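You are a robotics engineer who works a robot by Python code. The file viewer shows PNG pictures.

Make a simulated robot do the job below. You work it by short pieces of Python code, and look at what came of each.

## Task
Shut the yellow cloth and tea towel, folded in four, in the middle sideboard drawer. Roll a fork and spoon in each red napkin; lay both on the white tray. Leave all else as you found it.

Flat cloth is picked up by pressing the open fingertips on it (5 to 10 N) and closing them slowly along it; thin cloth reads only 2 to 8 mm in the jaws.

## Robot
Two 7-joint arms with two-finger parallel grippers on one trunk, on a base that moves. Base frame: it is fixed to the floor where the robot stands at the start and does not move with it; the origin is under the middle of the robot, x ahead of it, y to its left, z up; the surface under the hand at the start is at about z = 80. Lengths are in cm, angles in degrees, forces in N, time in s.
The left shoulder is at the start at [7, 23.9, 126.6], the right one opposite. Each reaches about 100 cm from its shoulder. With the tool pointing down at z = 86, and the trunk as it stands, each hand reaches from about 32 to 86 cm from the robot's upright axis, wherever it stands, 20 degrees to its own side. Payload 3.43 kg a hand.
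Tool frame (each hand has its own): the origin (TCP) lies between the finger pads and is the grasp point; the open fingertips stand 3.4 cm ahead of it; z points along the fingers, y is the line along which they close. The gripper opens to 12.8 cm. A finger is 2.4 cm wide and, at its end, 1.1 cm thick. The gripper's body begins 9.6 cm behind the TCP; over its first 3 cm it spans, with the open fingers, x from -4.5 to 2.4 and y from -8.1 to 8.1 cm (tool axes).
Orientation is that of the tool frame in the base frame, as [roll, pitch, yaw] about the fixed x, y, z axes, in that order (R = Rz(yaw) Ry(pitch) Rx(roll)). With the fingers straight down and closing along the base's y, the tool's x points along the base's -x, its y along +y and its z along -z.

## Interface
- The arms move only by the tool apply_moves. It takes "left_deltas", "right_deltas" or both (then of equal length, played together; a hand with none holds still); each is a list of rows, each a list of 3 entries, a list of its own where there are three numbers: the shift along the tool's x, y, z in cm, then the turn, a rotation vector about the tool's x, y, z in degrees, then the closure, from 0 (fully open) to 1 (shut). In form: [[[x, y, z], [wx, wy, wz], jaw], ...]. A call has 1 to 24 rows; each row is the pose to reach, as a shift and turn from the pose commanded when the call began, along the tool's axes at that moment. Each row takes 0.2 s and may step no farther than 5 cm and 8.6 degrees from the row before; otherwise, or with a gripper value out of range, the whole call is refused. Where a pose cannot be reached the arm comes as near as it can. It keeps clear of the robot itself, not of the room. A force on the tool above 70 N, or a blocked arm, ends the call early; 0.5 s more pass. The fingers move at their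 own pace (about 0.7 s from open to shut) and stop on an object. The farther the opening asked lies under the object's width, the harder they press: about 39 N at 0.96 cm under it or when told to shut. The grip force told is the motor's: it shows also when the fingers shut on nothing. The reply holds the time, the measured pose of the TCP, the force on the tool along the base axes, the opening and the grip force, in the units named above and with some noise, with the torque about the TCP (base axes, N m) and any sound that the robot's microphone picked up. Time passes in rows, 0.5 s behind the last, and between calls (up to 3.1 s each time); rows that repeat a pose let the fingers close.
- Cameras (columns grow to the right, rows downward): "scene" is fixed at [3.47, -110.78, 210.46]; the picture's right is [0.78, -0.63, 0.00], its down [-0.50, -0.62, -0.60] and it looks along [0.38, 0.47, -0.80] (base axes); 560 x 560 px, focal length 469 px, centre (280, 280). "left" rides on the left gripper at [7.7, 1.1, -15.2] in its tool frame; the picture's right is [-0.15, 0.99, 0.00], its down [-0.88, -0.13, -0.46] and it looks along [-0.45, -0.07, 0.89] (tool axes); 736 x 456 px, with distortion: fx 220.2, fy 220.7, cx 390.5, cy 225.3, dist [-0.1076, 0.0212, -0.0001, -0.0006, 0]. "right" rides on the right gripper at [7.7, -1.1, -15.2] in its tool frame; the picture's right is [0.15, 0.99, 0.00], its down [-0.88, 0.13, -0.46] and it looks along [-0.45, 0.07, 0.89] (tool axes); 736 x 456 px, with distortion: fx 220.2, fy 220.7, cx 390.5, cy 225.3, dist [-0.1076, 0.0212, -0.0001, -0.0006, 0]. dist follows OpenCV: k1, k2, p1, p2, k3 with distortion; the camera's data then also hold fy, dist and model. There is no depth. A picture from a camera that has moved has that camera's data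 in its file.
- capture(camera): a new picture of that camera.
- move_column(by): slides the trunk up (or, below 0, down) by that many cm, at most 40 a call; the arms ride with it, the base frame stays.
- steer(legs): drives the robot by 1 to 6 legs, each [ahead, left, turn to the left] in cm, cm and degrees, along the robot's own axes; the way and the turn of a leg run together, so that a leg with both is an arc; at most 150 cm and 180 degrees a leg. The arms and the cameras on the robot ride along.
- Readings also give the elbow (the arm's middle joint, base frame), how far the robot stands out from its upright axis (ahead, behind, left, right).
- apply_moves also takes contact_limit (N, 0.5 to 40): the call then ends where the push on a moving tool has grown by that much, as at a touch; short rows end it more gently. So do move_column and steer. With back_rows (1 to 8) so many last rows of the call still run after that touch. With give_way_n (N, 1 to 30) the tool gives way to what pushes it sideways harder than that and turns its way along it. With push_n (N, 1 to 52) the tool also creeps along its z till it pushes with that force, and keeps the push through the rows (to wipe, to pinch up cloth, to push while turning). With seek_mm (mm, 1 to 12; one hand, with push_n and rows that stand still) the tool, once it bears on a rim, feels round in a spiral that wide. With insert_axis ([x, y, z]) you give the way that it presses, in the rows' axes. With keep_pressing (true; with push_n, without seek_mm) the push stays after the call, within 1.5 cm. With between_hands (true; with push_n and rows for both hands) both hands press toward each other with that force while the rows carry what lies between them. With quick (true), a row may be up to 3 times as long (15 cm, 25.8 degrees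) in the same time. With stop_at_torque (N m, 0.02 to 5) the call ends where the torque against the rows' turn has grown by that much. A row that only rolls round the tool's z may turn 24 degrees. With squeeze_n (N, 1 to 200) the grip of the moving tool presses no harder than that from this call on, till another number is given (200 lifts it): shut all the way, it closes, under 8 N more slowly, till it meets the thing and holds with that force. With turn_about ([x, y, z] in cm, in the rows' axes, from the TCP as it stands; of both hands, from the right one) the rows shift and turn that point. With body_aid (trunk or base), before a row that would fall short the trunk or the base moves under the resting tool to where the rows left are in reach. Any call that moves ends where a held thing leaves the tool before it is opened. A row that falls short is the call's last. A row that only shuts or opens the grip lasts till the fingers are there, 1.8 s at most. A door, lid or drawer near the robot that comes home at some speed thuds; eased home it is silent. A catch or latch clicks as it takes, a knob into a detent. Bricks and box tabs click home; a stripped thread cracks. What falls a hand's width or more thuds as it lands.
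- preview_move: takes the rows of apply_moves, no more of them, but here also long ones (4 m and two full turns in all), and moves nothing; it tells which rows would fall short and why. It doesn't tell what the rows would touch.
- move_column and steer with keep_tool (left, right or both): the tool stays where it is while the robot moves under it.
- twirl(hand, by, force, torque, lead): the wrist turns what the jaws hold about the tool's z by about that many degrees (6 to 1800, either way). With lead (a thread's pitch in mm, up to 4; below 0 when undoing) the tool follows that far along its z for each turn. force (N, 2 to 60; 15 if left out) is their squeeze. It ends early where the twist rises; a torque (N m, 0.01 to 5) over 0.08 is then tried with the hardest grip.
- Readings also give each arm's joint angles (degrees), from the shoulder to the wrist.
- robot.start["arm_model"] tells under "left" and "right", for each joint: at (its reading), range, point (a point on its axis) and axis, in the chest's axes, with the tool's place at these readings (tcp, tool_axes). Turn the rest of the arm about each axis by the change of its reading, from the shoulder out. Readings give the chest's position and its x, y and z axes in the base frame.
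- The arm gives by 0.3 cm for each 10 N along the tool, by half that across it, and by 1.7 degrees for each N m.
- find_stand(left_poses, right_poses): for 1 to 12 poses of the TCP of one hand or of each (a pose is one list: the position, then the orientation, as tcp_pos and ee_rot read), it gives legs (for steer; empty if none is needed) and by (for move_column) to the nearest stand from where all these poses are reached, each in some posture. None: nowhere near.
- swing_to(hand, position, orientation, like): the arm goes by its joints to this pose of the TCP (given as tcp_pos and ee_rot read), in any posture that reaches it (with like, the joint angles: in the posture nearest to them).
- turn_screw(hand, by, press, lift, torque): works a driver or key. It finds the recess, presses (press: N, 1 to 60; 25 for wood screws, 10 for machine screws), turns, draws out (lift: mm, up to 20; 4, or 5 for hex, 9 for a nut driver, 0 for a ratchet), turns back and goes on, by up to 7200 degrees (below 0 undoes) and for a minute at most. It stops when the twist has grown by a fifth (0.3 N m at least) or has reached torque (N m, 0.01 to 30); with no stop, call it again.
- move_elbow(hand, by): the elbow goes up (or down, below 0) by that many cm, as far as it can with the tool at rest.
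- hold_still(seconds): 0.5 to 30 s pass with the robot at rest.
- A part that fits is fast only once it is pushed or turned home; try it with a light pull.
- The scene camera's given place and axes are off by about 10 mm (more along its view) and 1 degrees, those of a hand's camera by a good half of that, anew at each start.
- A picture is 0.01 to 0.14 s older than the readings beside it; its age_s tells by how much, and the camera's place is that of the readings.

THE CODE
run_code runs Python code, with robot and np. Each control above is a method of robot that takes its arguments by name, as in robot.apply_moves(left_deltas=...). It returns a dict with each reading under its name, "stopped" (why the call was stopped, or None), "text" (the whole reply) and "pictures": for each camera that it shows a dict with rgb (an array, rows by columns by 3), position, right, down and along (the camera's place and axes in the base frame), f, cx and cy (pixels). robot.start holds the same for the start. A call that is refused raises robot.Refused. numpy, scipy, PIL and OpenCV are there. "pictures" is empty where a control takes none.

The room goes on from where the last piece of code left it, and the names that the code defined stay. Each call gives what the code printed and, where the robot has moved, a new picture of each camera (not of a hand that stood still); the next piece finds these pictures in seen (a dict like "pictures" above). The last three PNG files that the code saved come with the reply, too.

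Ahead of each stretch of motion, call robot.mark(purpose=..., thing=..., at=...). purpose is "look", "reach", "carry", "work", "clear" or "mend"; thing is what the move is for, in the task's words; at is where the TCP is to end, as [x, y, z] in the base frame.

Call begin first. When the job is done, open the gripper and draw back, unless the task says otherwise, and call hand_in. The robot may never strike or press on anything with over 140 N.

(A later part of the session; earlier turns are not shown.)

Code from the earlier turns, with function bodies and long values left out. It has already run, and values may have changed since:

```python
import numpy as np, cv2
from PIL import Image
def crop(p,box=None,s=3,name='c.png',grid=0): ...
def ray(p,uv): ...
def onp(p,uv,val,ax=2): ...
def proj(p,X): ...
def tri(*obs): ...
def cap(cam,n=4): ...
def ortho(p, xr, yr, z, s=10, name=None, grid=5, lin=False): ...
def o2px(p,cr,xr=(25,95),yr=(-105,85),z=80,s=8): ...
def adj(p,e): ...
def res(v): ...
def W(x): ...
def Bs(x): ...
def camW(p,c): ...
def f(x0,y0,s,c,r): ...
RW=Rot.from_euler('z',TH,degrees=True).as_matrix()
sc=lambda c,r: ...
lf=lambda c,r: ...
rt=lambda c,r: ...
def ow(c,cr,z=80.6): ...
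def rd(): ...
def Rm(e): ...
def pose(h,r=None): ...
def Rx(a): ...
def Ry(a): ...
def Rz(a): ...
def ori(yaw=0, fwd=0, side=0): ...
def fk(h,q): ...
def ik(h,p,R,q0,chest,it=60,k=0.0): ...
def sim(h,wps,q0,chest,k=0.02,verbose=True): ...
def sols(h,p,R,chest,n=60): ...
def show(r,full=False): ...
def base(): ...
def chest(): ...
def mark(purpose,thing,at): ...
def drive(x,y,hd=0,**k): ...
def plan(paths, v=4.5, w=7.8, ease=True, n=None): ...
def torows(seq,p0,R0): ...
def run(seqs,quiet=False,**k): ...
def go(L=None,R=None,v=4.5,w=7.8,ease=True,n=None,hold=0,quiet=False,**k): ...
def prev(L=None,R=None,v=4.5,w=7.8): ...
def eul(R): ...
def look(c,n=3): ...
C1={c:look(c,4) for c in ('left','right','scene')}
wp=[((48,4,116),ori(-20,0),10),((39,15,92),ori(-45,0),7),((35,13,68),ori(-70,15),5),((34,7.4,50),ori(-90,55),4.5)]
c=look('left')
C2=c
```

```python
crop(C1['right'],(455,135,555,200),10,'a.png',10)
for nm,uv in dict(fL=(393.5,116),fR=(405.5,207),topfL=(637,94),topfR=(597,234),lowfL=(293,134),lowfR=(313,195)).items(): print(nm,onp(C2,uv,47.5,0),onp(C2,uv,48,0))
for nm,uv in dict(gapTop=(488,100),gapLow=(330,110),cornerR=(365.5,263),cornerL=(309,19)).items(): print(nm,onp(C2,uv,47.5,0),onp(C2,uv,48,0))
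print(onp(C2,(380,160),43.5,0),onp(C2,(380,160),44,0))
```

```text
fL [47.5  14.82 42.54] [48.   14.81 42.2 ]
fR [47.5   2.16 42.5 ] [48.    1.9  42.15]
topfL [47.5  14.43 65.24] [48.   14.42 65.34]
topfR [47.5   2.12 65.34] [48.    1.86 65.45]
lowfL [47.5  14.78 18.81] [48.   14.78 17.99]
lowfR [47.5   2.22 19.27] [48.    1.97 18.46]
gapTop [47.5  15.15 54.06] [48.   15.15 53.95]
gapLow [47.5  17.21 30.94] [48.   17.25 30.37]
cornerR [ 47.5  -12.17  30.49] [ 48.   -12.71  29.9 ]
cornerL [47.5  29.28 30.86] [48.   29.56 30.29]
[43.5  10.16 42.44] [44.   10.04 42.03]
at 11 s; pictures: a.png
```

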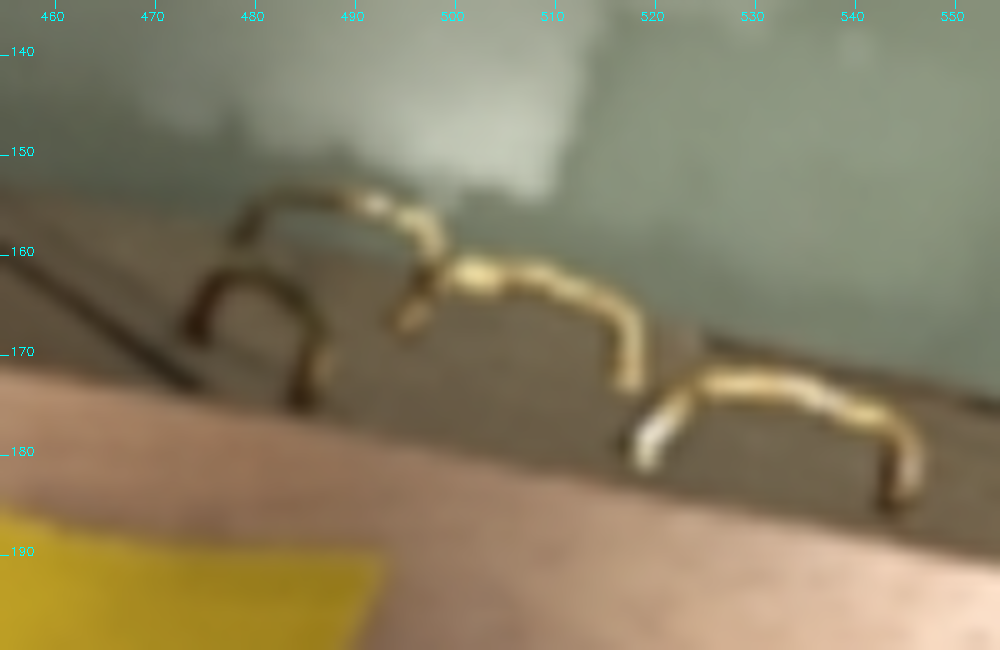

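```python
R1=C1['right']
print(tri((C2,(393.5,116)),(R1,(517.2,173.5))),tri((C2,(405.5,207)),(R1,(495,167.3))))
print(tri((C2,(637,94)),(R1,(543.5,185.5))),tri((C2,(597,234)),(R1,(518.7,181))))
print(tri((C2,(381.5,172)),(R1,(508,162.3))))
```

```text
(array([47.59, 14.9 , 42.57]), [0.11, 0.11]) (array([47.08,  2.08, 42.53]), [0.3, 0.3])
(array([47.27, 14.63, 65.34]), [0.24, 0.24]) (array([47.47,  2.34, 65.45]), [0.22, 0.22])
(array([43.36,  8.37, 42.13]), [0.38, 0.38])
at 11 s; pictures: none, as the robot has not moved
```

```python
mark('reach','middle sideboard drawer',(42.3,8.4,43.2))
go(L=[((39,8.4,45.6),ori(-90,55),3.9),((42.3,8.4,43.2),ori(-90,55),3.9)],v=3,quiet=True)
go(L=[(None,None,0)],n=1)
```

```text
t 12.9 stopped: None
  l [42.38  8.47 43.28] z [ 0.82 -0.   -0.57] y [ 0.57 -0.02  0.82] F [2.7 0.1 3. ] w 1.15 gf 38.8 q [  21   31 -118   48  -58  -57   74] elb [22. 13. 90.]
  r [ 41.   -53.92 139.04] z [ 0.  0. -1.] y [-0.02  1.    0.  ] F [-0.1 -0.1  0.2] w 12.8 gf 0.2 q [ -24  134   69  116  -39   98 -115] elb [ 25. -83. 155.]
  | left joints allow a turn about the tool's z of: [250.0, -100.0]
at 13 s; pictures: scene, left
```

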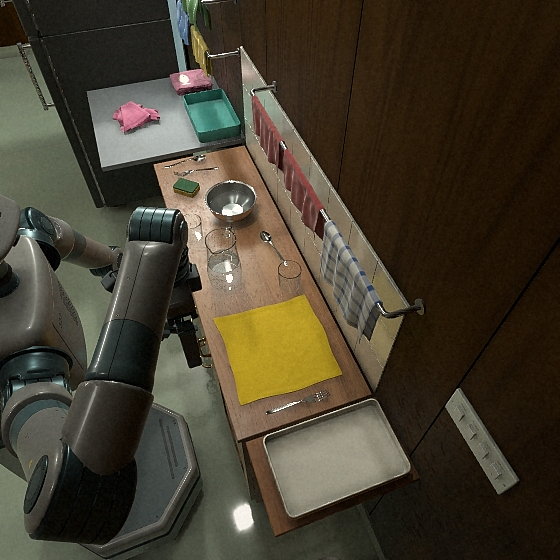

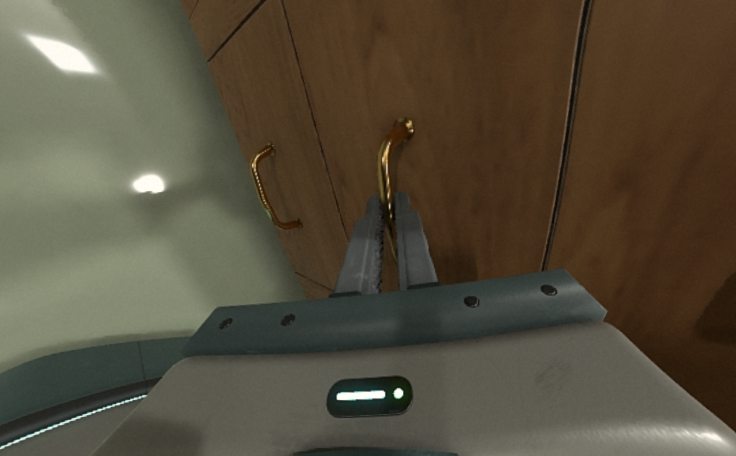

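```python
mark('work','middle sideboard drawer',(14.5,8.45,43.25))
r=go(L=[((41.4,8.45,43.25),None,0),((22,8.45,43.25),None,0)],v=2.0,give_way_n=12)
if not r['stopped']:
    p=pose('left')[0]
    r=go(L=[((14.5,p[1],p[2]),None,0)],v=1.0,ease=False,contact_limit=14)
```

```text
t 15.8 stopped: None
  l [22.19  8.52 43.29] z [ 0.83  0.   -0.56] y [ 0.56 -0.02  0.83] F [5.7 2.6 2.1] w 1.15 gf 39.0 q [   4   33 -116   51  -64  -73   74] elb [11. 14. 89.]
  r [ 41.   -53.89 139.05] z [ 0.  0. -1.] y [-0.02  1.    0.  ] F [-0.3 -0.2  0.1] w 12.8 gf 0.0 q [ -24  134   69  116  -39   98 -116] elb [ 25. -83. 155.]
  | left joints allow a turn about the tool's z of: [250.0, -100.0]
t 19.4 stopped: None
  l [14.53  8.53 43.3 ] z [ 0.82  0.   -0.57] y [ 0.57 -0.02  0.82] F [7.  5.2 1.3] w 1.15 gf 39.4 q [  -4   30 -115   46  -66  -77   77] elb [ 6. 12. 88.]
  r [ 41.01 -53.87 139.05] z [ 0.  0. -1.] y [-0.02  1.    0.  ] F [-0.5 -0.2  0.2] w 12.8 gf 0.1 q [ -24  134   69  116  -39   98 -116] elb [ 25. -83. 155.]
  | left joints allow a turn about the tool's z of: [250.0, -90.0]
at 19 s; pictures: scene, left
```

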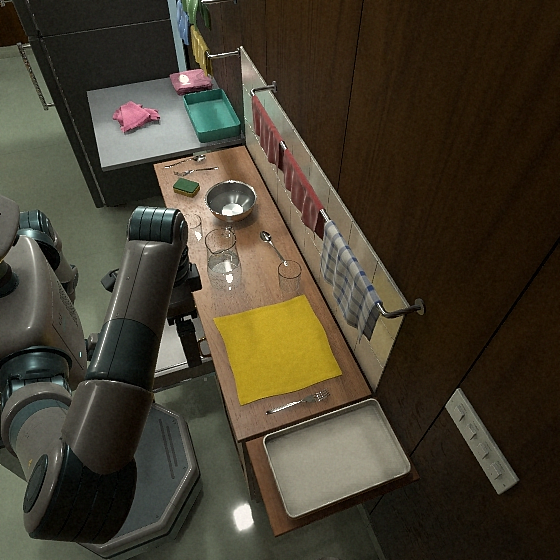

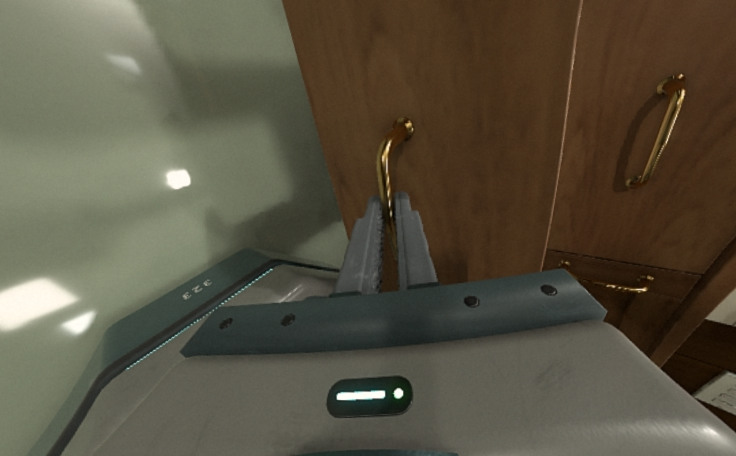

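```python
c=look('right',4); R2=c
crop(c,(420,50,620,220),6,'a.png',10)
ortho(c,(10,55),(-25,40),34,14,'b.png')
print(chest())
```

```text
[  3.57 -30.68 126.61]
at 19 s; pictures: a.png, b.png
```

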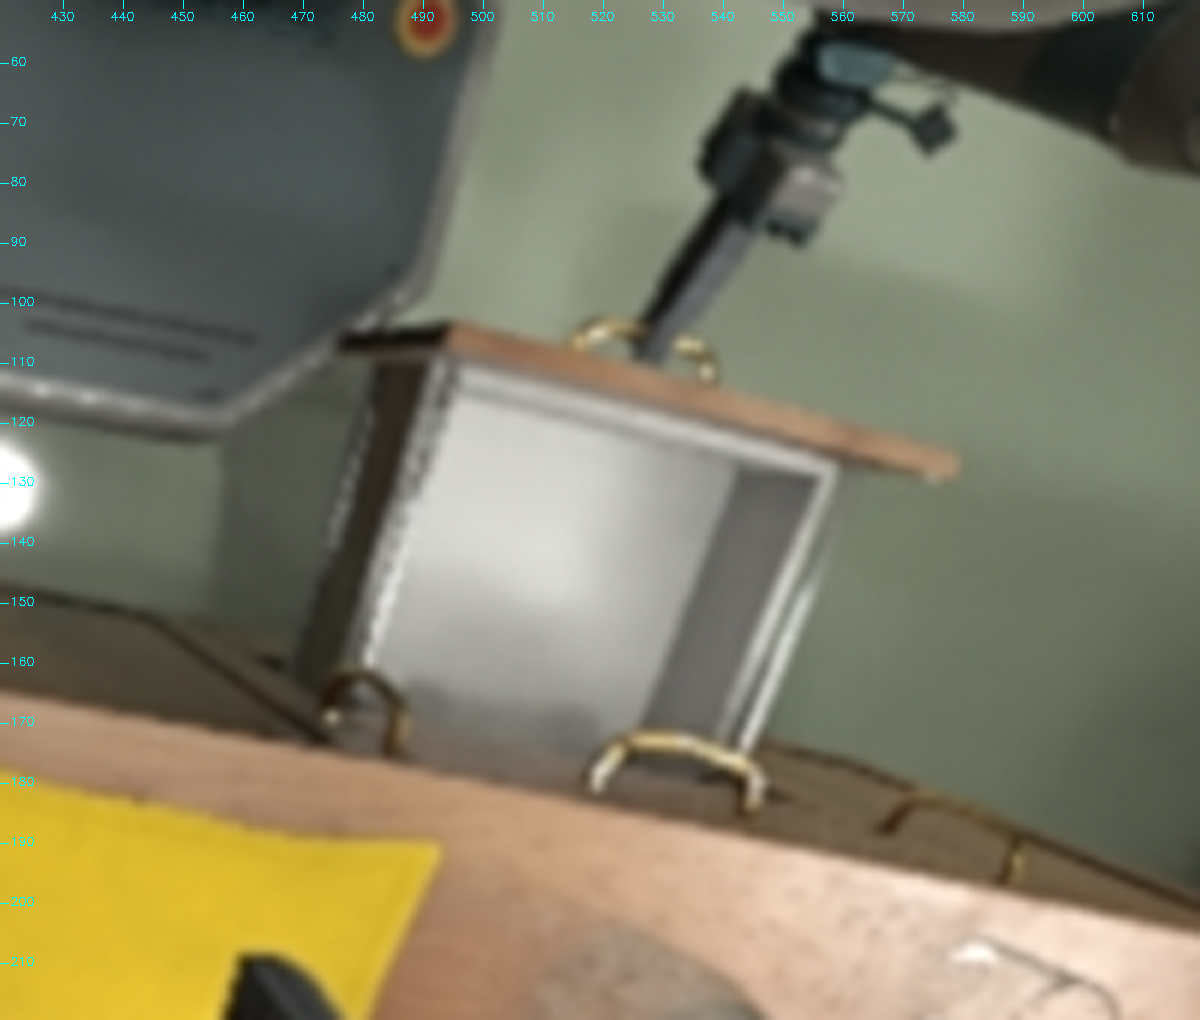

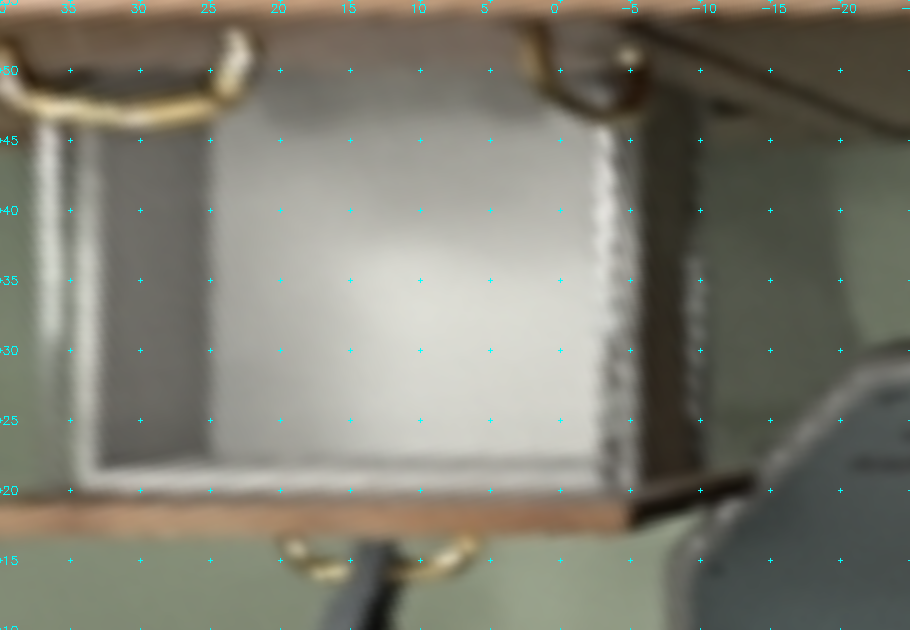

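```python
qR=np.array(rd()['right_joint angles']); ch=chest()
for tgt,R in (((54,-50,110),ori(70)),((60,-47,100),ori(90))):
  for seed in ([100,35,-110,110,100,-75,0],[100,35,-110,110,-80,75,170]):
    q,e,ea,P=ik('right',tgt,R,seed,ch); print(q.round(0),round(e,2))
    for s in np.linspace(0,1,7):
        t,Rt,P,A=fk('right',qR+(q-qR)*s); print('   ',(t+ch).round(0),Rt[:,2].round(1),(P[3]+ch).round(0),(P[5]+ch).round(0))
wp=[((11,8.5,45.8),None,4),((13,12,63),ori(-85,38),5),((31,16,82),ori(-80,8),6),((44,6,106),ori(-85),6),((55,-14,107),ori(-90),6),((66.4,-19.2,90),ori(-90),6)]
prev(L=wp); sim('left',[(a[0],a[1] if a[1] is not None else ori(-90,55)) for a in wp],rd()['left_joint angles'],ch)
```

```text
[ 112.   42. -107.  120.  103.  -81.    4.] 0.0
    [ 40. -54. 139.] [ 0.  0. -1.] [ 24. -83. 155.] [ 40. -54. 163.]
    [ 40. -53. 145.] [ 0.1  0.7 -0.7] [ 13. -91. 149.] [ 38. -71. 160.]
    [ 46. -61. 154.] [0.4 0.9 0.1] [  9. -96. 138.] [ 37. -83. 151.]
    [ 58. -71. 151.] [0.7 0.6 0.4] [ 14. -97. 127.] [ 42. -84. 141.]
    [ 70. -63. 136.] [0.9 0.5 0.1] [ 25. -95. 123.] [ 50. -75. 135.]
    [ 67. -48. 119.] [ 0.5  0.6 -0.6] [ 36. -89. 127.] [ 54. -61. 133.]
    [ 54. -50. 110.] [-0.  0. -1.] [ 42. -81. 138.] [ 54. -50. 134.]
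[ 136.   28. -143.  120.  -61.   52.  172.] 0.0
    [ 40. -54. 139.] [ 0.  0. -1.] [ 24. -83. 155.] [ 40. -54. 163.]
    [ 41. -68. 137.] [ 0.1  0.3 -1. ] [ 12. -92. 147.] [ 38. -74. 159.]
    [ 43. -72. 128.] [ 0.2  0.6 -0.8] [ 10. -97. 134.] [ 39. -85. 147.]
    [ 49. -63. 120.] [ 0.1  0.7 -0.7] [ 19. -97. 124.] [ 46. -81. 136.]
    [ 51. -49. 116.] [-0.1  0.7 -0.7] [ 32. -91. 125.] [ 54. -66. 132.]
    [ 50. -42. 111.] [-0.2  0.5 -0.9] [ 41. -83. 137.] [ 55. -53. 132.]
    [ 54. -50. 110.] [-0.  0. -1.] [ 39. -73. 153.] [ 54. -50. 134.]
[ 100.   35. -110.  109.   94.  -75.  -19.] 0.0
    [ 40. -54. 139.] [ 0.  0. -1.] [ 24. -83. 155.] [ 40. -54. 163.]
    [ 42. -55. 144.] [ 0.1  0.7 -0.7] [ 14. -92. 148.] [ 39. -73. 160.]
    [ 50. -64. 151.] [0.4 0.9 0.1] [ 11. -97. 136.] [ 40. -85. 149.]
    [ 63. -73. 144.] [0.7 0.6 0.4] [ 16. -97. 125.] [ 46. -86. 135.]
    [ 75. -64. 127.] [ 0.9  0.5 -0. ] [ 27. -93. 119.] [ 55. -76. 127.]
    [ 72. -47. 109.] [ 0.5  0.5 -0.6] [ 39. -86. 122.] [ 60. -60. 124.]
    [ 60. -47. 100.] [-0. -0. -1.] [ 47. -77. 132.] [ 60. -47. 124.]
[ 101.   35. -110.  109.  -86.   74.  161.] 0.0
    [ 40. -54. 139.] [ 0.  0. -1.] [ 24. -83. 155.] [ 40. -54. 163.]
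    [ 43. -69. 137.] [ 0.1  0.2 -1. ] [ 14. -92. 148.] [ 39. -73. 160.]
    [ 44. -77. 127.] [ 0.2  0.4 -0.9] [ 11. -97. 136.] [ 40. -85. 149.]
    [ 49. -74. 115.] [ 0.1  0.5 -0.8] [ 16. -97. 125.] [ 46. -86. 135.]
    [ 55. -62. 107.] [-0.   0.6 -0.8] [ 27. -93. 119.] [ 55. -76. 127.]
    [ 57. -51. 103.] [-0.1  0.4 -0.9] [ 39. -86. 122.] [ 60. -60. 124.]
    [ 60. -47. 100.] [-0. -0. -1.] [ 47. -77. 133.] [ 60. -47. 124.]
29 rows: every row is in reach
left [11.  8. 46.] q [  -7.   34. -111.   53.  -69.  -80.   74.] err 0.0 elb [ 5. 15. 90.] wr [-8.  8. 59.]
left [13 12 63] q [  -1.   67. -108.  109.  -61.  -69.   51.] err 0.0 elb [  9.  32. 107.] wr [-2. 12. 82.]
left [31 16 82] q [ 29.  94. -80. 136.  42. -50. -19.] err 0.0 elb [ 11.  36. 127.] wr [ 28.  16. 105.]
left [ 44   6 106] q [  62.   71.  -51.  135.   93. -105.  -24.] err 0.0 elb [ 26.  33. 121.] wr [ 44.   6. 130.]
left [ 55 -14 107] q [  77.   37.  -66.  118.   88. -109.  -11.] err 0.0 elb [ 46.  17. 120.] wr [ 55. -14. 131.]
left [ 66. -19.  90.] q [ 70.  26. -79.  90.  72. -92. -28.] err 0.0 elb [ 48.   9. 114.] wr [ 66. -19. 114.]
at 19 s; pictures: scene
```

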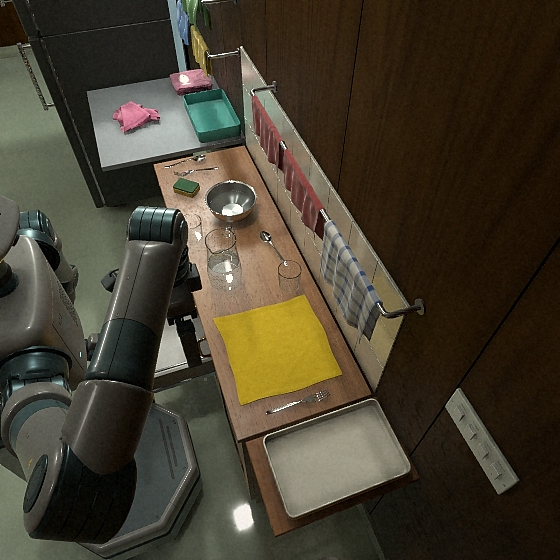

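```python
mark('clear','middle sideboard drawer',(11,8.5,45.8))
go(L=[(None,None,4)],n=1,quiet=True)
mark('reach','yellow cloth',(64,-19,100))
wp=[((11,8.5,45.8),None,4),((13,12,63),ori(-85,38),5),((31,16,82),ori(-80,8),6),((44,6,106),ori(-85),6),((55,-13,108),ori(-90),6),((64,-19,100),ori(-90),6)]
go(L=wp)
```

```text
t 28.2 stopped: None
  l [ 64.19 -17.86 100.24] z [-0.   -0.02 -1.  ] y [ 1.    0.01 -0.  ] F [-0.3 -0.7  0.6] w 5.95 gf 0.0 q [ 81  30 -80 100  84 -96 -22] elb [ 48.  12. 121.]
  r [ 41.01 -53.96 139.03] z [ 0.  0. -1.] y [-0.02  1.    0.  ] F [-0.4 -0.   0.1] w 12.8 gf 0.0 q [ -24  134   69  115  -38   99 -116] elb [ 25. -83. 155.]
  | left joints allow a turn about the tool's z of: [150.0, -200.0]
at 28 s; pictures: scene, left
```

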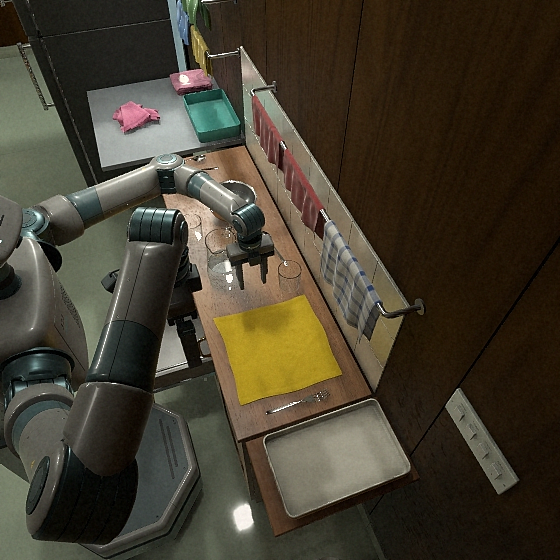

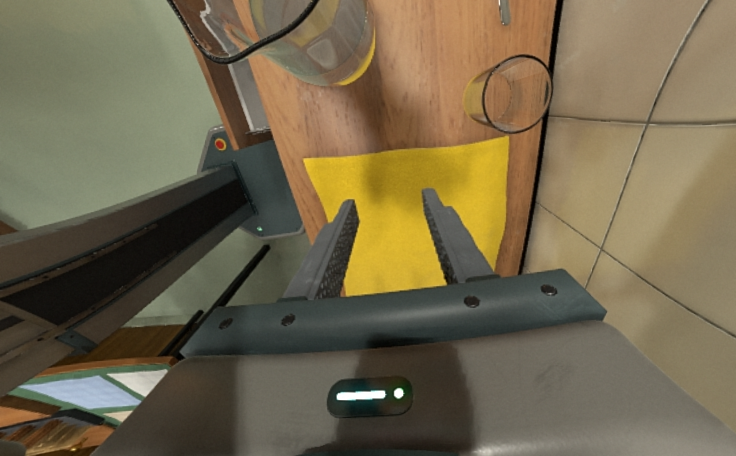

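```python
C3=look('left',3)
mark('reach','yellow cloth',(64,-18,100))
show(robot.move_elbow(hand='left',by=14))
mark('reach','yellow cloth',(52,-50,110))
try:
    show(robot.swing_to(hand='right',position=[float(a) for a in Bs((52,-50,110))],orientation=eul(ori(70)),like=[112,42,-110,122,103,-81,4]))
except robot.Refused as e: print('refused',e)
```

```text
t 29.9 stopped: None
  l [ 64.21 -17.78 100.24] z [-0.   -0.02 -1.  ] y [ 1.    0.01 -0.  ] F [-0.5 -0.5  0.6] w 5.95 gf 0.0 q [ 104   27 -114  100  100  -70  -22] elb [ 48.  11. 135.]
  r [ 41.02 -53.94 139.04] z [ 0.  0. -1.] y [-0.02  1.    0.  ] F [-0.4  0.1 -0.1] w 12.8 gf 0.0 q [ -23  134   69  115  -38   99 -116] elb [ 25. -83. 155.]
t 37.7 stopped: None
  l [ 64.21 -17.81 100.25] z [-0.   -0.02 -1.  ] y [ 1.    0.01 -0.  ] F [ 0.1 -0.5  0.7] w 5.95 gf 0.1 q [ 104   27 -114  100  100  -70  -22] elb [ 48.  11. 134.]
  r [ 52.02 -50.04 110.01] z [ 0.  0. -1.] y [-0.94  0.34 -0.  ] F [ 0.1  0.1 -0.1] w 12.8 gf 0.1 q [ 113   45 -105  125  104  -82    8] elb [ 41. -82. 138.]
at 38 s; pictures: scene, right
```

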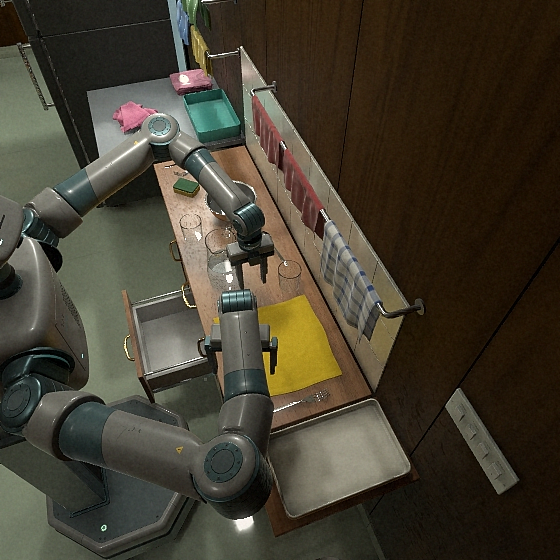

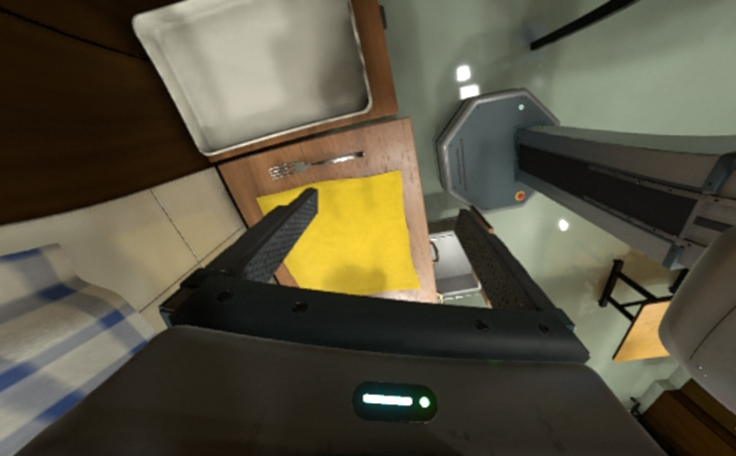

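```python
C4={c:look(c,3) for c in ('left','right','scene')}
def orth3(C,xr=(42,90),yr=(-58,-6),z=80.6,s=12,name='a.png'):
    Image.fromarray(np.hstack([ortho(C[c],xr,yr,z,s) for c in C])).save(name)
orth3(C4)
crop(C4['scene'],(110,270,240,410),7,'b.png',10)
```

```text
at 38 s; pictures: a.png, b.png
```

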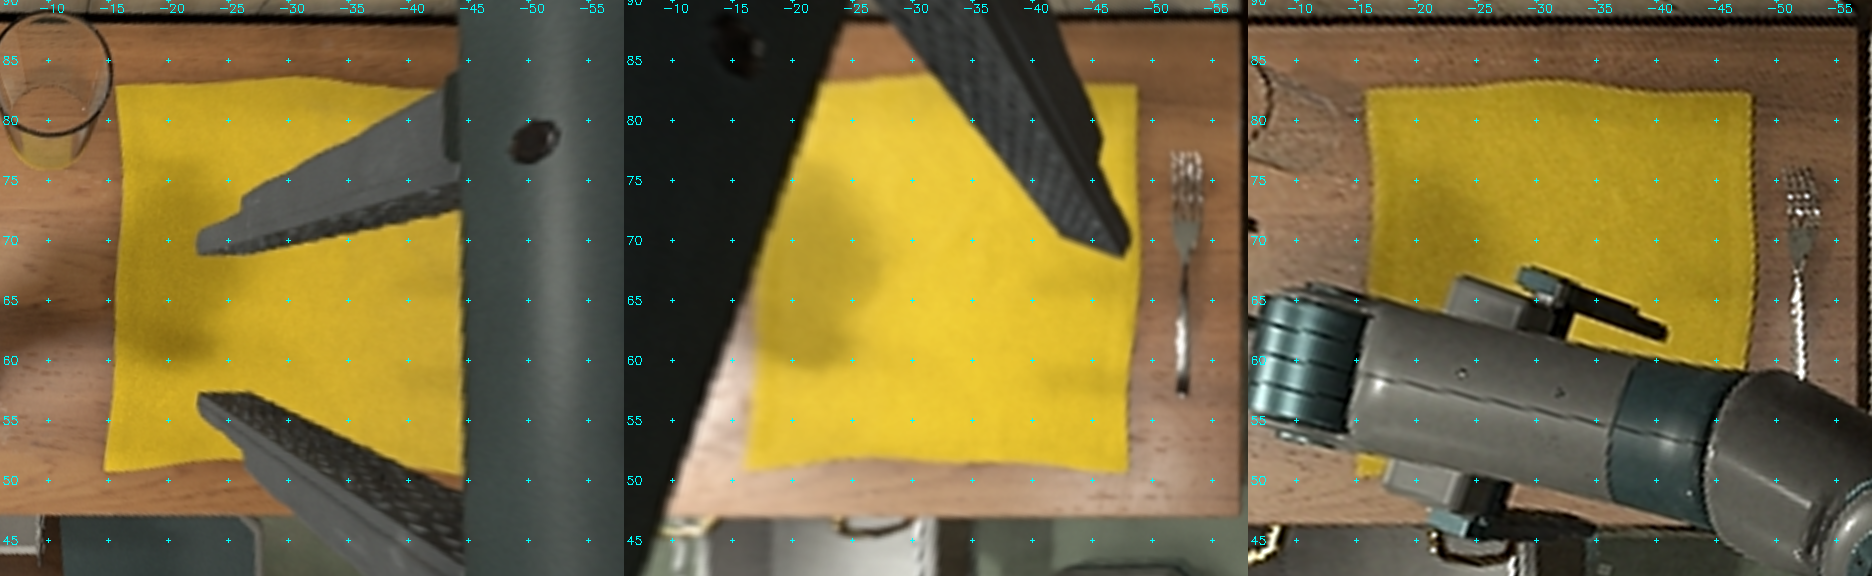

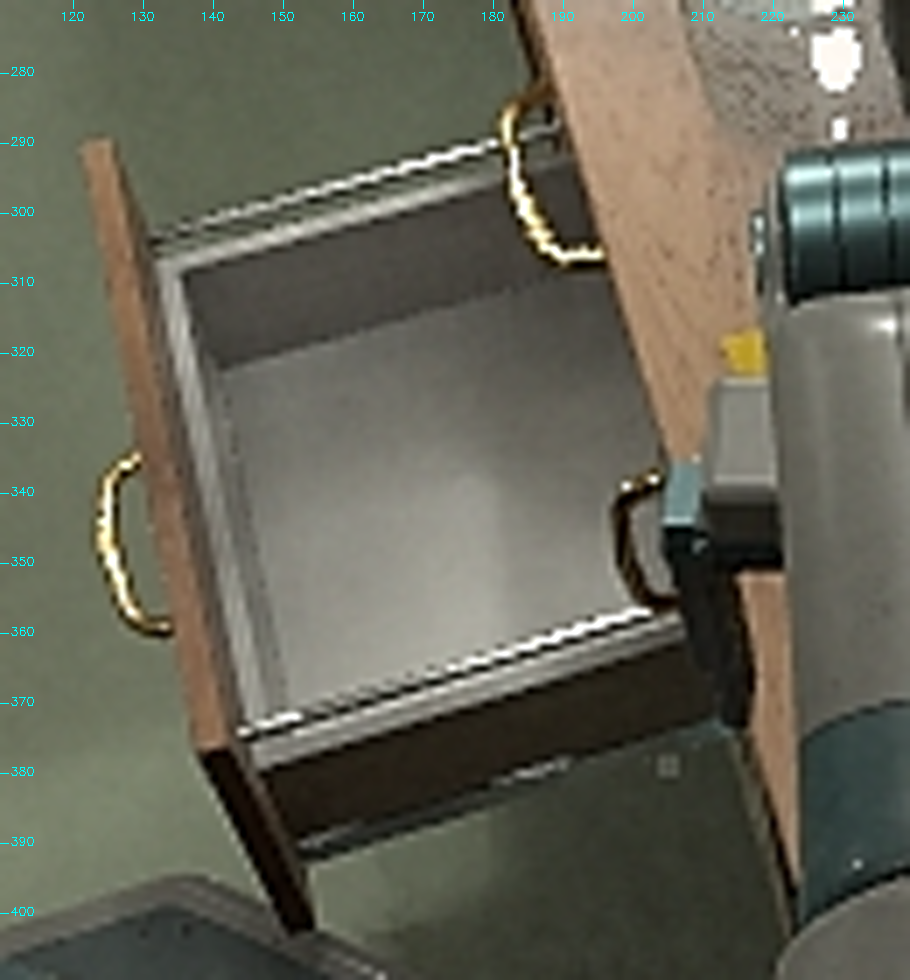

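```python
mark('reach','yellow cloth',(66.9,-18.6,83.6))
go(L=[((66.5,-18.5,91),ori(-90),6),((66.9,-18.6,84.6),ori(-90),6)],R=[((65,-46,93),ori(88),6.5),((66.9,-45.6,84.6),ori(90),6)])
r=go(L=[(None,None,6)],R=[(None,None,6)],n=5,push_n=6)
```

```text
t 39.8 stopped: None
  l [ 66.84 -18.55  84.64] z [-0. -0. -1.] y [ 1. -0. -0.] F [ 0.4 -0.2  1. ] w 5.95 gf 0.1 q [  90   21 -120   87   92  -60  -25] elb [ 51.   7. 125.]
  r [ 66.81 -45.61  84.59] z [-0.  0. -1.] y [-1.  0.  0.] F [ 0.2 -0.5  0.4] w 6.11 gf 0.1 q [  86   28 -112   90   86  -66  -26] elb [ 50. -72. 122.]
  | left joints allow a turn about the tool's z of: [140.0, -200.0]
  | right joints allow a turn about the tool's z of: [200.0, -140.0]
t 41.7 stopped: None
  l [ 66.87 -18.55  83.82] z [-0. -0. -1.] y [ 1. -0. -0.] F [-0.1 -1.4  1.9] w 5.95 gf 0.1 q [  90   21 -120   86   91  -60  -25] elb [ 51.   6. 124.]
  r [ 66.85 -45.58  83.94] z [ 0. -0. -1.] y [-1.  0. -0.] F [-0.5 -0.1  6.4] w 5.82 gf 0.6 q [  85   28 -112   89   86  -66  -26] elb [ 50. -72. 122.]
  | left joints allow a turn about the tool's z of: [140.0, -200.0]
  | right joints allow a turn about the tool's z of: [200.0, -140.0]
at 42 s; pictures: scene, right, left
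```

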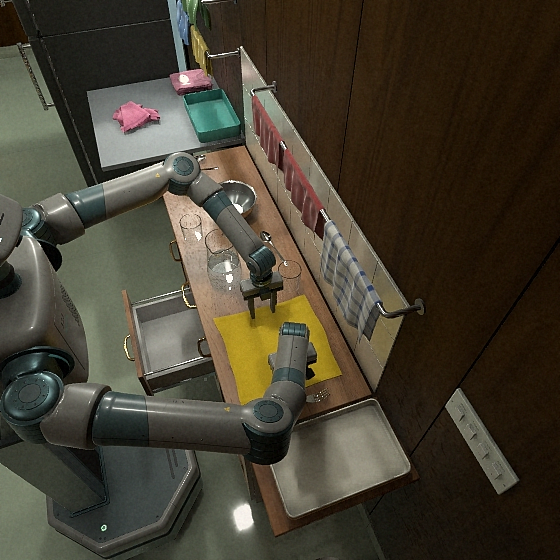

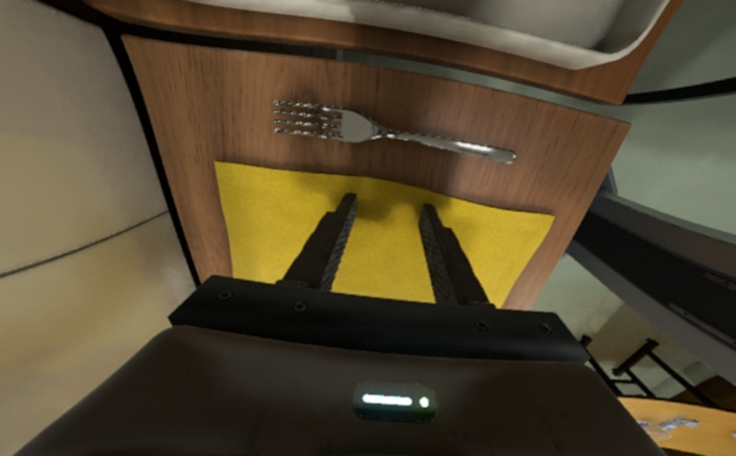

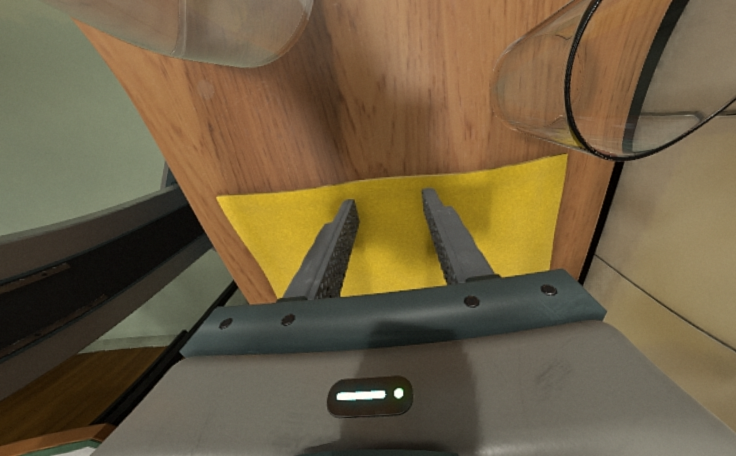

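```python
def tq():
    for h in ('left','right'): print(h,'torque',W(rd()[h+'_wrist_torque']).round(3),'zaxis',pose(h)[1][:,2].round(4)*100)
tq()
mark('work','yellow cloth',(66.9,-18.6,83.6))
def still(h,js): 
    p,R=pose(h); return [(p,R,j) for j in js]
js=[6]*4+list(np.linspace(5.5,0,12))+[0]*2
r=run({h:still(h,js) for h in ('left','right')},push_n=7); tq()
C5={c:look(c,3) for c in ('left','right')}
Image.fromarray(np.vstack([cv2.resize(C5[c]['rgb'][120:320,200:600],None,fx=3,fy=3,interpolation=cv2.INTER_CUBIC) for c in C5])).save('a.png')
```

```text
left torque [ 0.25 -0.02  0.03] zaxis [  -0.     -0.17 -100.  ]
right torque [ 0.05 -0.05  0.  ] zaxis [   0.   -0. -100.]
t 66.6 stopped: None
  l [ 66.89 -18.63  83.74] z [ 0. -0. -1.] y [ 1. -0.  0.] F [-1.   0.5  7. ] w 0.86 gf 9.3 q [  89   21 -119   86   91  -60  -25] elb [ 51.   6. 124.]
  r [ 66.9  -45.56  83.93] z [-0. -0. -1.] y [-1.  0.  0.] F [ 0.6 -0.6  7.5] w 0.9 gf 17.1 q [  85   28 -111   89   85  -66  -26] elb [ 50. -72. 122.]
  | left joints allow a turn about the tool's z of: [140.0, -200.0]
  | right joints allow a turn about the tool's z of: [200.0, -140.0]
left torque [0.06 0.03 0.02] zaxis [   0.35   -0.17 -100.  ]
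right torque [-0.01 -0.04  0.01] zaxis [  -0.     -0.17 -100.  ]
at 67 s; pictures: scene, right, left, a.png
```

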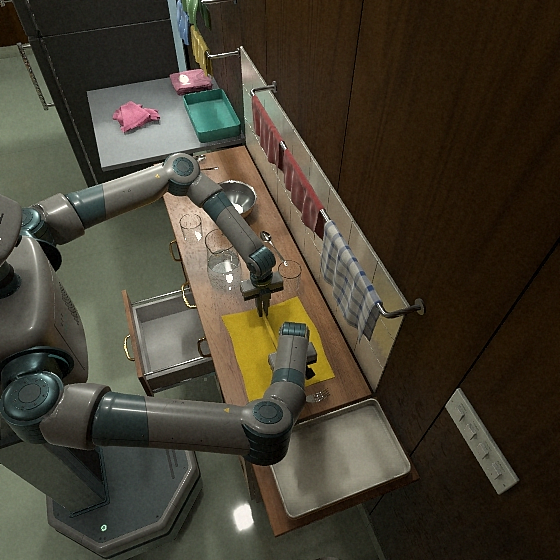

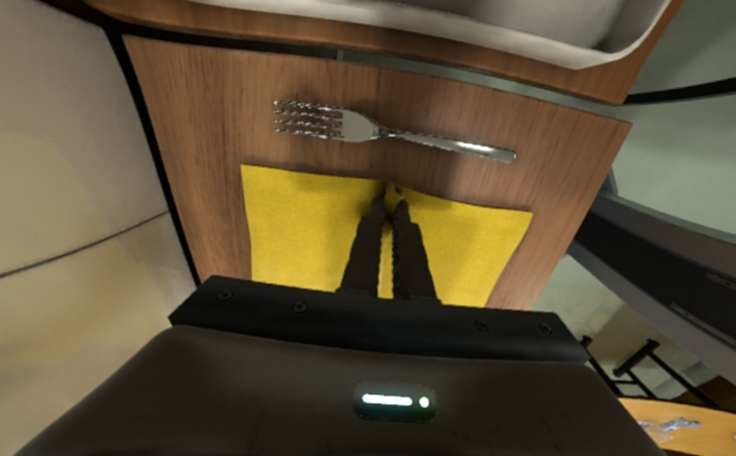

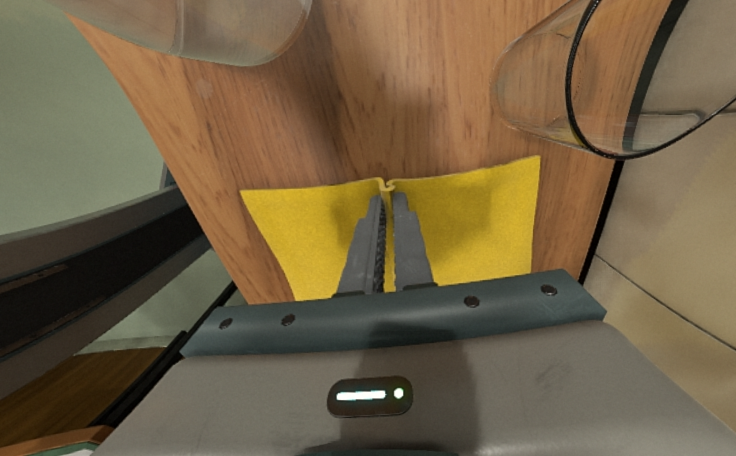

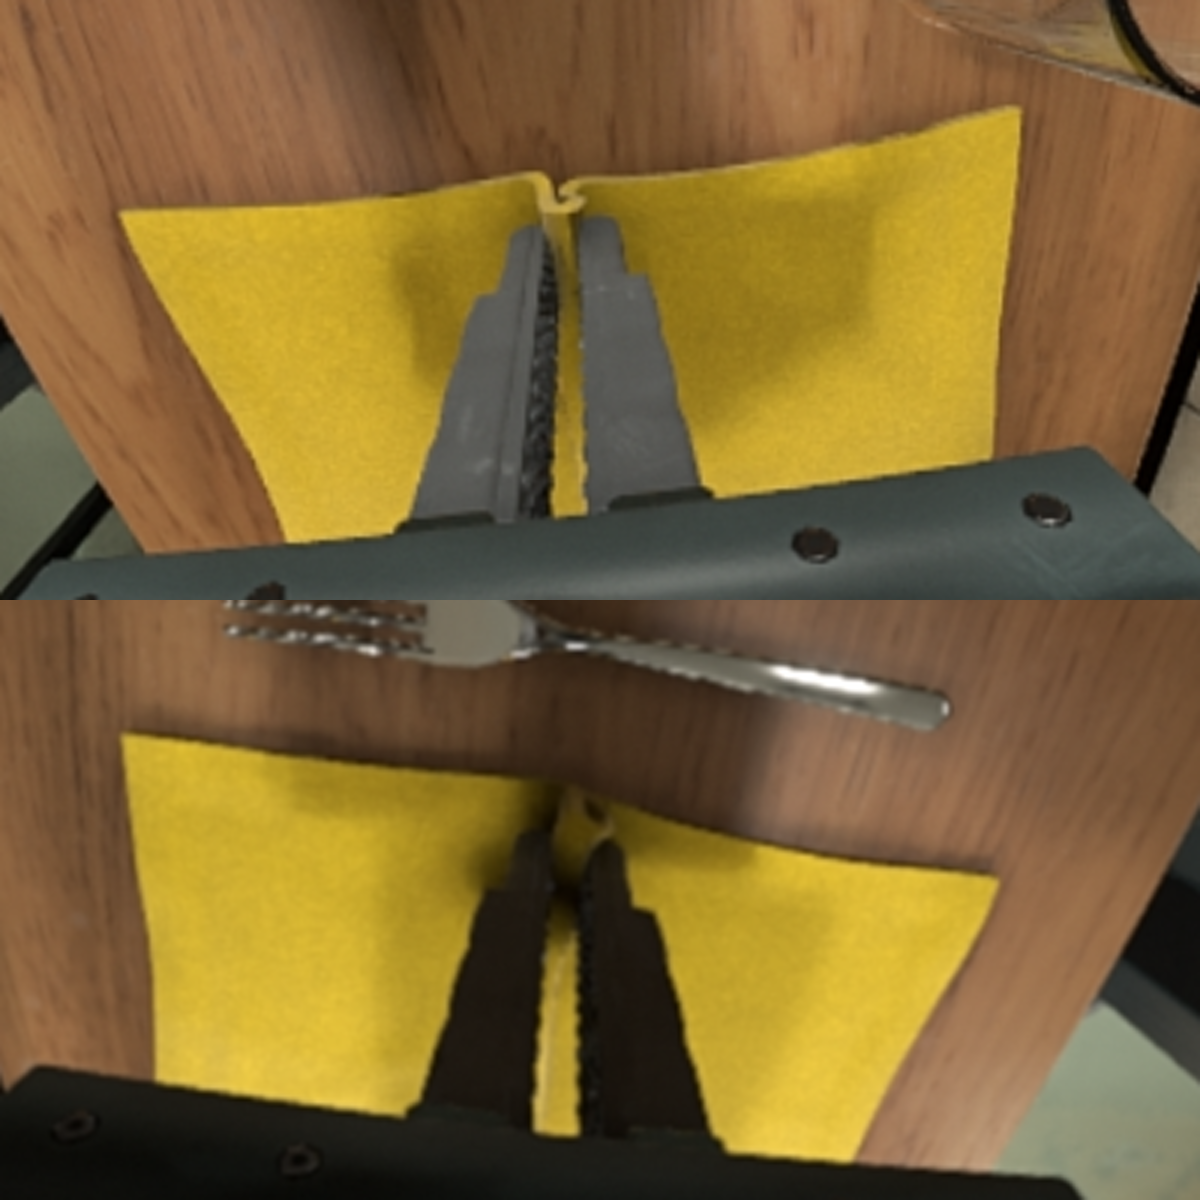

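```python
ZT=80.3
print('L corners',onp(C5['left'],f(200,120,3,120,212),80.5),onp(C5['left'],f(200,120,3,1020,107),80.5))
print('R corners',onp(C5['right'],f(200,120,3,122,734-600),80.5),onp(C5['right'],f(200,120,3,999,877-600),80.5))
def tip(p,R,j=None): return (np.array(p,float)-3.4*R[:,2],R,j)
CYL={'jug':(59,-0.5,6.6,101.3),'jughandle':(64,5.5,3.5,100),'glassB':(78.8,-10.4,4.1,89.5),'glassF':(52.7,23,4.1,89.5),'bowl':(70.3,30.4,10.2,89.5)}
BOX={'wall':(88.5,200,-200,200,0,250),'top':(46.5,90,-56.8,72.3,0,80.3),'rail':(79.7,81.7,-60.5,36,128,130),'tray':(52,88,-81,-58,0,84),'side':(48,90,-83,-57,0,80.3),
     'towel':(78.5,83,-56.5,-30,111,130),'nap2':(78.5,83,-26,0.5,118,130),'nap1':(78.5,83,3,30,118,130),
     'dfront':(19.5,21.6,-12.3,29.4,30.5,54),'dinner':(21.5,23,-10,27,33,46),'dR':(21,48,-10.5,-8.3,31,49.5),'dL':(21,48,25.2,27.5,31,49.5),'tophandle':(42.7,47,1.5,15.5,64.6,66.2),'doorR':(42.7,47,-17.5,-15,50,68)}
def gpts(p,R,wd):
    L=[(2.4*a,8.1*b,z,0) for a in (1,-1.875) for b in (-1,-.5,0,.5,1) for z in (-9.6,-12.6)]
    L+=[(1.2*a,b*(wd/2+t),z,0) for a in (1,-1) for b in (1,-1) for z,t in ((3.4,1.1),(0,1.6),(-5,2.2),(-9.6,2.6))]
    L+=[(7.7,0,-16,2.9),(-2,0,-15,4.5),(0,0,-19,4.5),(0,0,-23.6,5)]
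    L=np.array(L); return L[:,:3]@R.T+p,L[:,3]
def dists(X,r):
    o={}
    for k,(x,y,rr,zt) in CYL.items():
        a=np.hypot(X[:,0]-x,X[:,1]-y)-rr; b=X[:,2]-zt; o[k]=(np.hypot(np.maximum(a,0),np.maximum(b,0))+np.minimum(np.maximum(a,b),0)-r).min()
    for k,b in BOX.items():
        b=np.array(b).reshape(3,2); d=np.maximum(b[:,0]-X,X-b[:,1]); o[k]=(np.linalg.norm(np.maximum(d,0),axis=1)+np.minimum(d.max(1),0)-r).min()
    return o
def check(L=None,R=None,lim=4,ch=None,pv=True):
    s=plan({h:p for h,p in (('left',L),('right',R)) if p},2,4); ch=chest() if ch is None else ch
    Rc=RW.T@np.array(rd()['chest axes']).T
    for h,seq in s.items():
        q=np.array(rd()[h+'_joint angles']); best={}; we=0
        for i,(p,Rr,j) in enumerate(seq):
            q,e,ea,P=ik(h,Rc.T@(p-ch),Rc.T@Rr,q,np.zeros(3)); P=P@Rc.T+ch; we=max(we,e,ea)
            X,r=gpts(p,Rr,j); t=np.linspace(0,1,6)[:,None]
            X=np.vstack([X,P[3]+(P[5]-P[3])*t,P[1]+(P[3]-P[1])*t]); r=np.r_[r,7,6,5.5,5,5,5,np.full(6,6.5)]
            for k,d in dists(X,r).items():
                if d<best.get(k,(lim,))[0]: best[k]=(round(float(d),1),'%d/%d'%(i+1,len(seq)))
        print(h,'ikerr %.1f'%we,'q',q.round(0),'elb',P[3].round(0),best)
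    if pv: prev(L,R)
def laydown(y,yaw,x0,h0,x1,t1,z1=81.8):
    return [tip((x0+(x1-x0)*s,y,z1+(ZT+h0-z1)*(1-s)),ori(yaw,t1*s**1.3),0) for s in (0.33,0.66,1)]
up=lambda y,yaw:[tip((67.5,y,88),ori(yaw),0),tip((68.5,y,95.5),ori(yaw),0)]
check(L=up(-18.6,-90)+laydown(-18.6,-90,68.5,15,53,55),R=up(-45.6,90)+laydown(-45.6,90,68.5,15,53,55))
mark('work','yellow cloth',(68.5,-18.6,98.9))
go(L=up(-18.6,-90),R=up(-45.6,90),v=2)
C6={c:look(c,3) for c in ('left','right','scene')}
crop(C6['scene'],(200,240,380,420),5,'a.png')
```

```text
L corners [ 53.64 -14.74  80.5 ] [ 80.4  -15.71  80.5 ]
R corners [ 80.64 -48.24  80.5 ] [ 53.58 -47.61  80.5 ]
left ikerr 0.0 q [  75.   18. -139.  133.    0. -106.   45.] elb [ 49.   5. 113.] {'jug': (3.6, '1/24'), 'top': (0.6, '24/24')}
right ikerr 0.0 q [  68.   30. -131.  135.   -8. -104.   34.] elb [ 46. -73. 110.] {'top': (0.6, '24/24'), 'towel': (2.0, '8/24')}
12 rows: every row is in reach
t 69.0 stopped: None
  l [ 68.59 -18.62  98.58] z [-0.01  0.   -1.  ] y [ 1.   -0.   -0.01] F [-0.  -0.9 -0.1] w 0.77 gf 6.7 q [ 101   23 -114   89  101  -71  -29] elb [ 50.   8. 133.]
  r [ 68.49 -45.65  98.51] z [-0. -0. -1.] y [-1.  0.  0.] F [-0.5  0.7 -0.8] w 0.86 gf 16.1 q [  96   30 -106   92   95  -77  -28] elb [ 49. -73. 130.]
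  | left joints allow a turn about the tool's z of: [140.0, -210.0]
  | right joints allow a turn about the tool's z of: [200.0, -140.0]
at 70 s; pictures: scene, right, left, a.png
```

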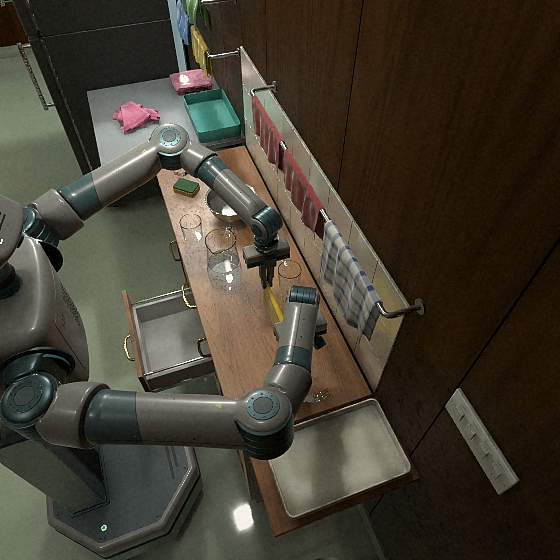

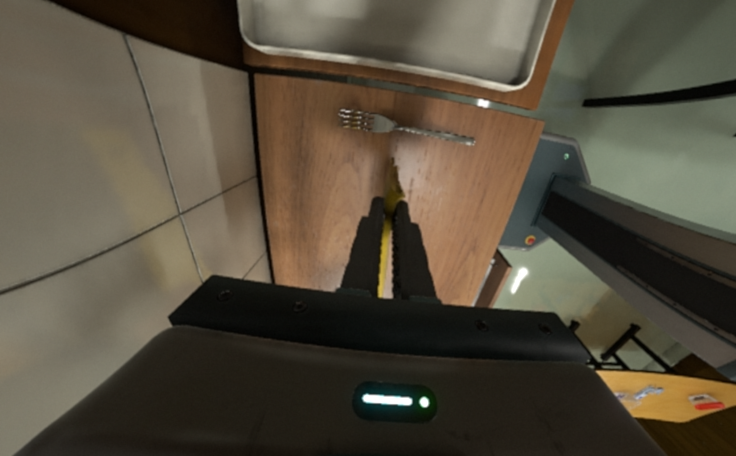

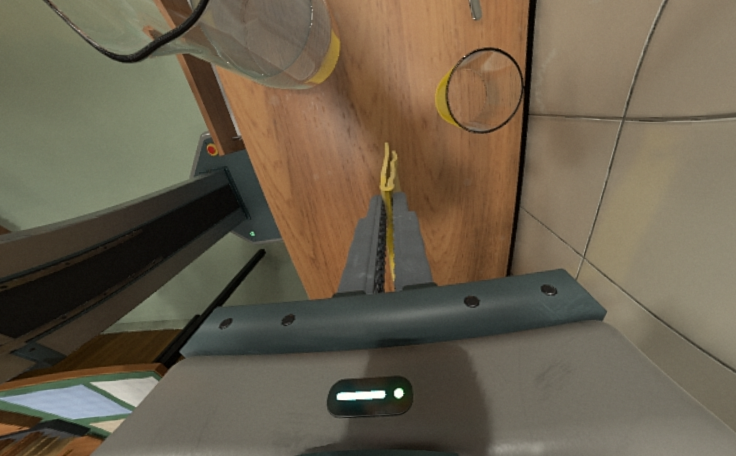

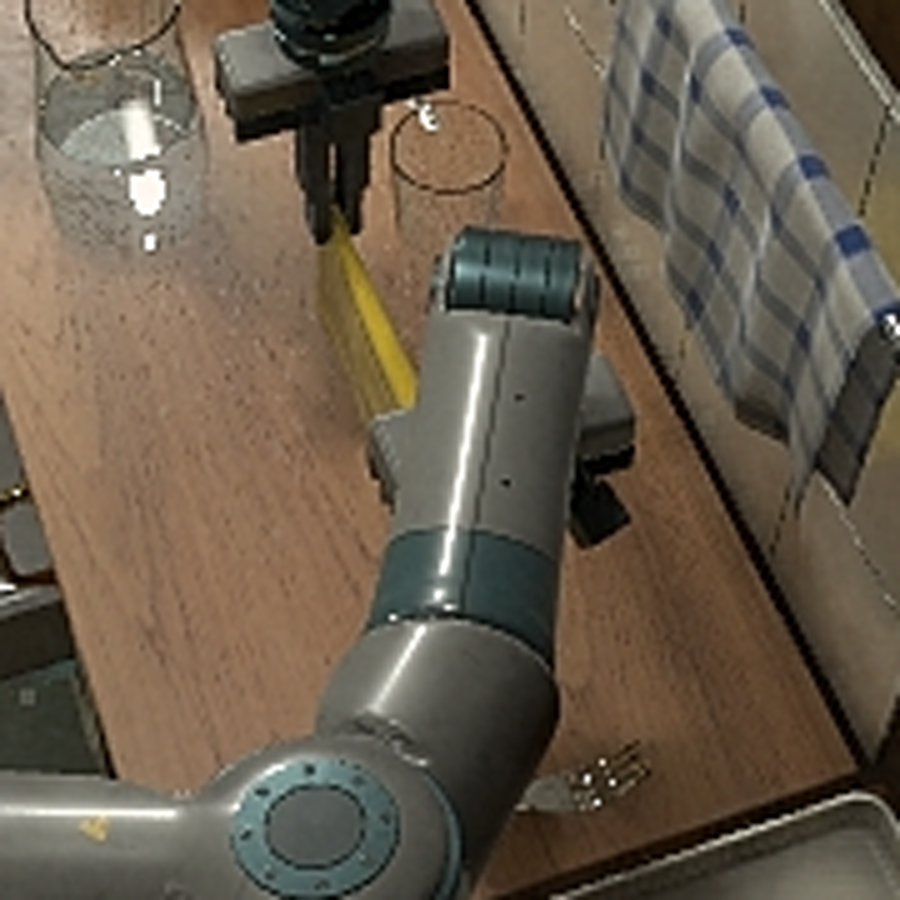

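```python
mark('work','yellow cloth',(50.2,-18.6,83.8))
go(L=laydown(-18.6,-90,68.5,15,53,55),R=laydown(-45.6,90,68.5,15,53,55),v=1.8,w=5)
C7={c:look(c,3) for c in ('left','right','scene')}
orth3(C7)
```

```text
t 74.1 stopped: None
  l [ 50.21 -18.59  83.73] z [ 0.82  0.   -0.58] y [0.57 0.   0.82] F [ 2.  -0.3  0.4] w 0.74 gf 5.2 q [  68   24 -129  133   -5 -106   34] elb [ 46.   9. 109.]
  r [ 50.23 -45.65  83.76] z [ 0.82  0.   -0.58] y [-0.57 -0.   -0.82] F [-0.9 -0.2  0.9] w 0.74 gf 10.4 q [  64   33 -126  136  -11 -104   27] elb [ 44. -75. 108.]
  | left joints allow a turn about the tool's z of: [230.0, -250.0]
  | right joints allow a turn about the tool's z of: [250.0, -220.0]
at 74 s; pictures: scene, right, left, a.png
```

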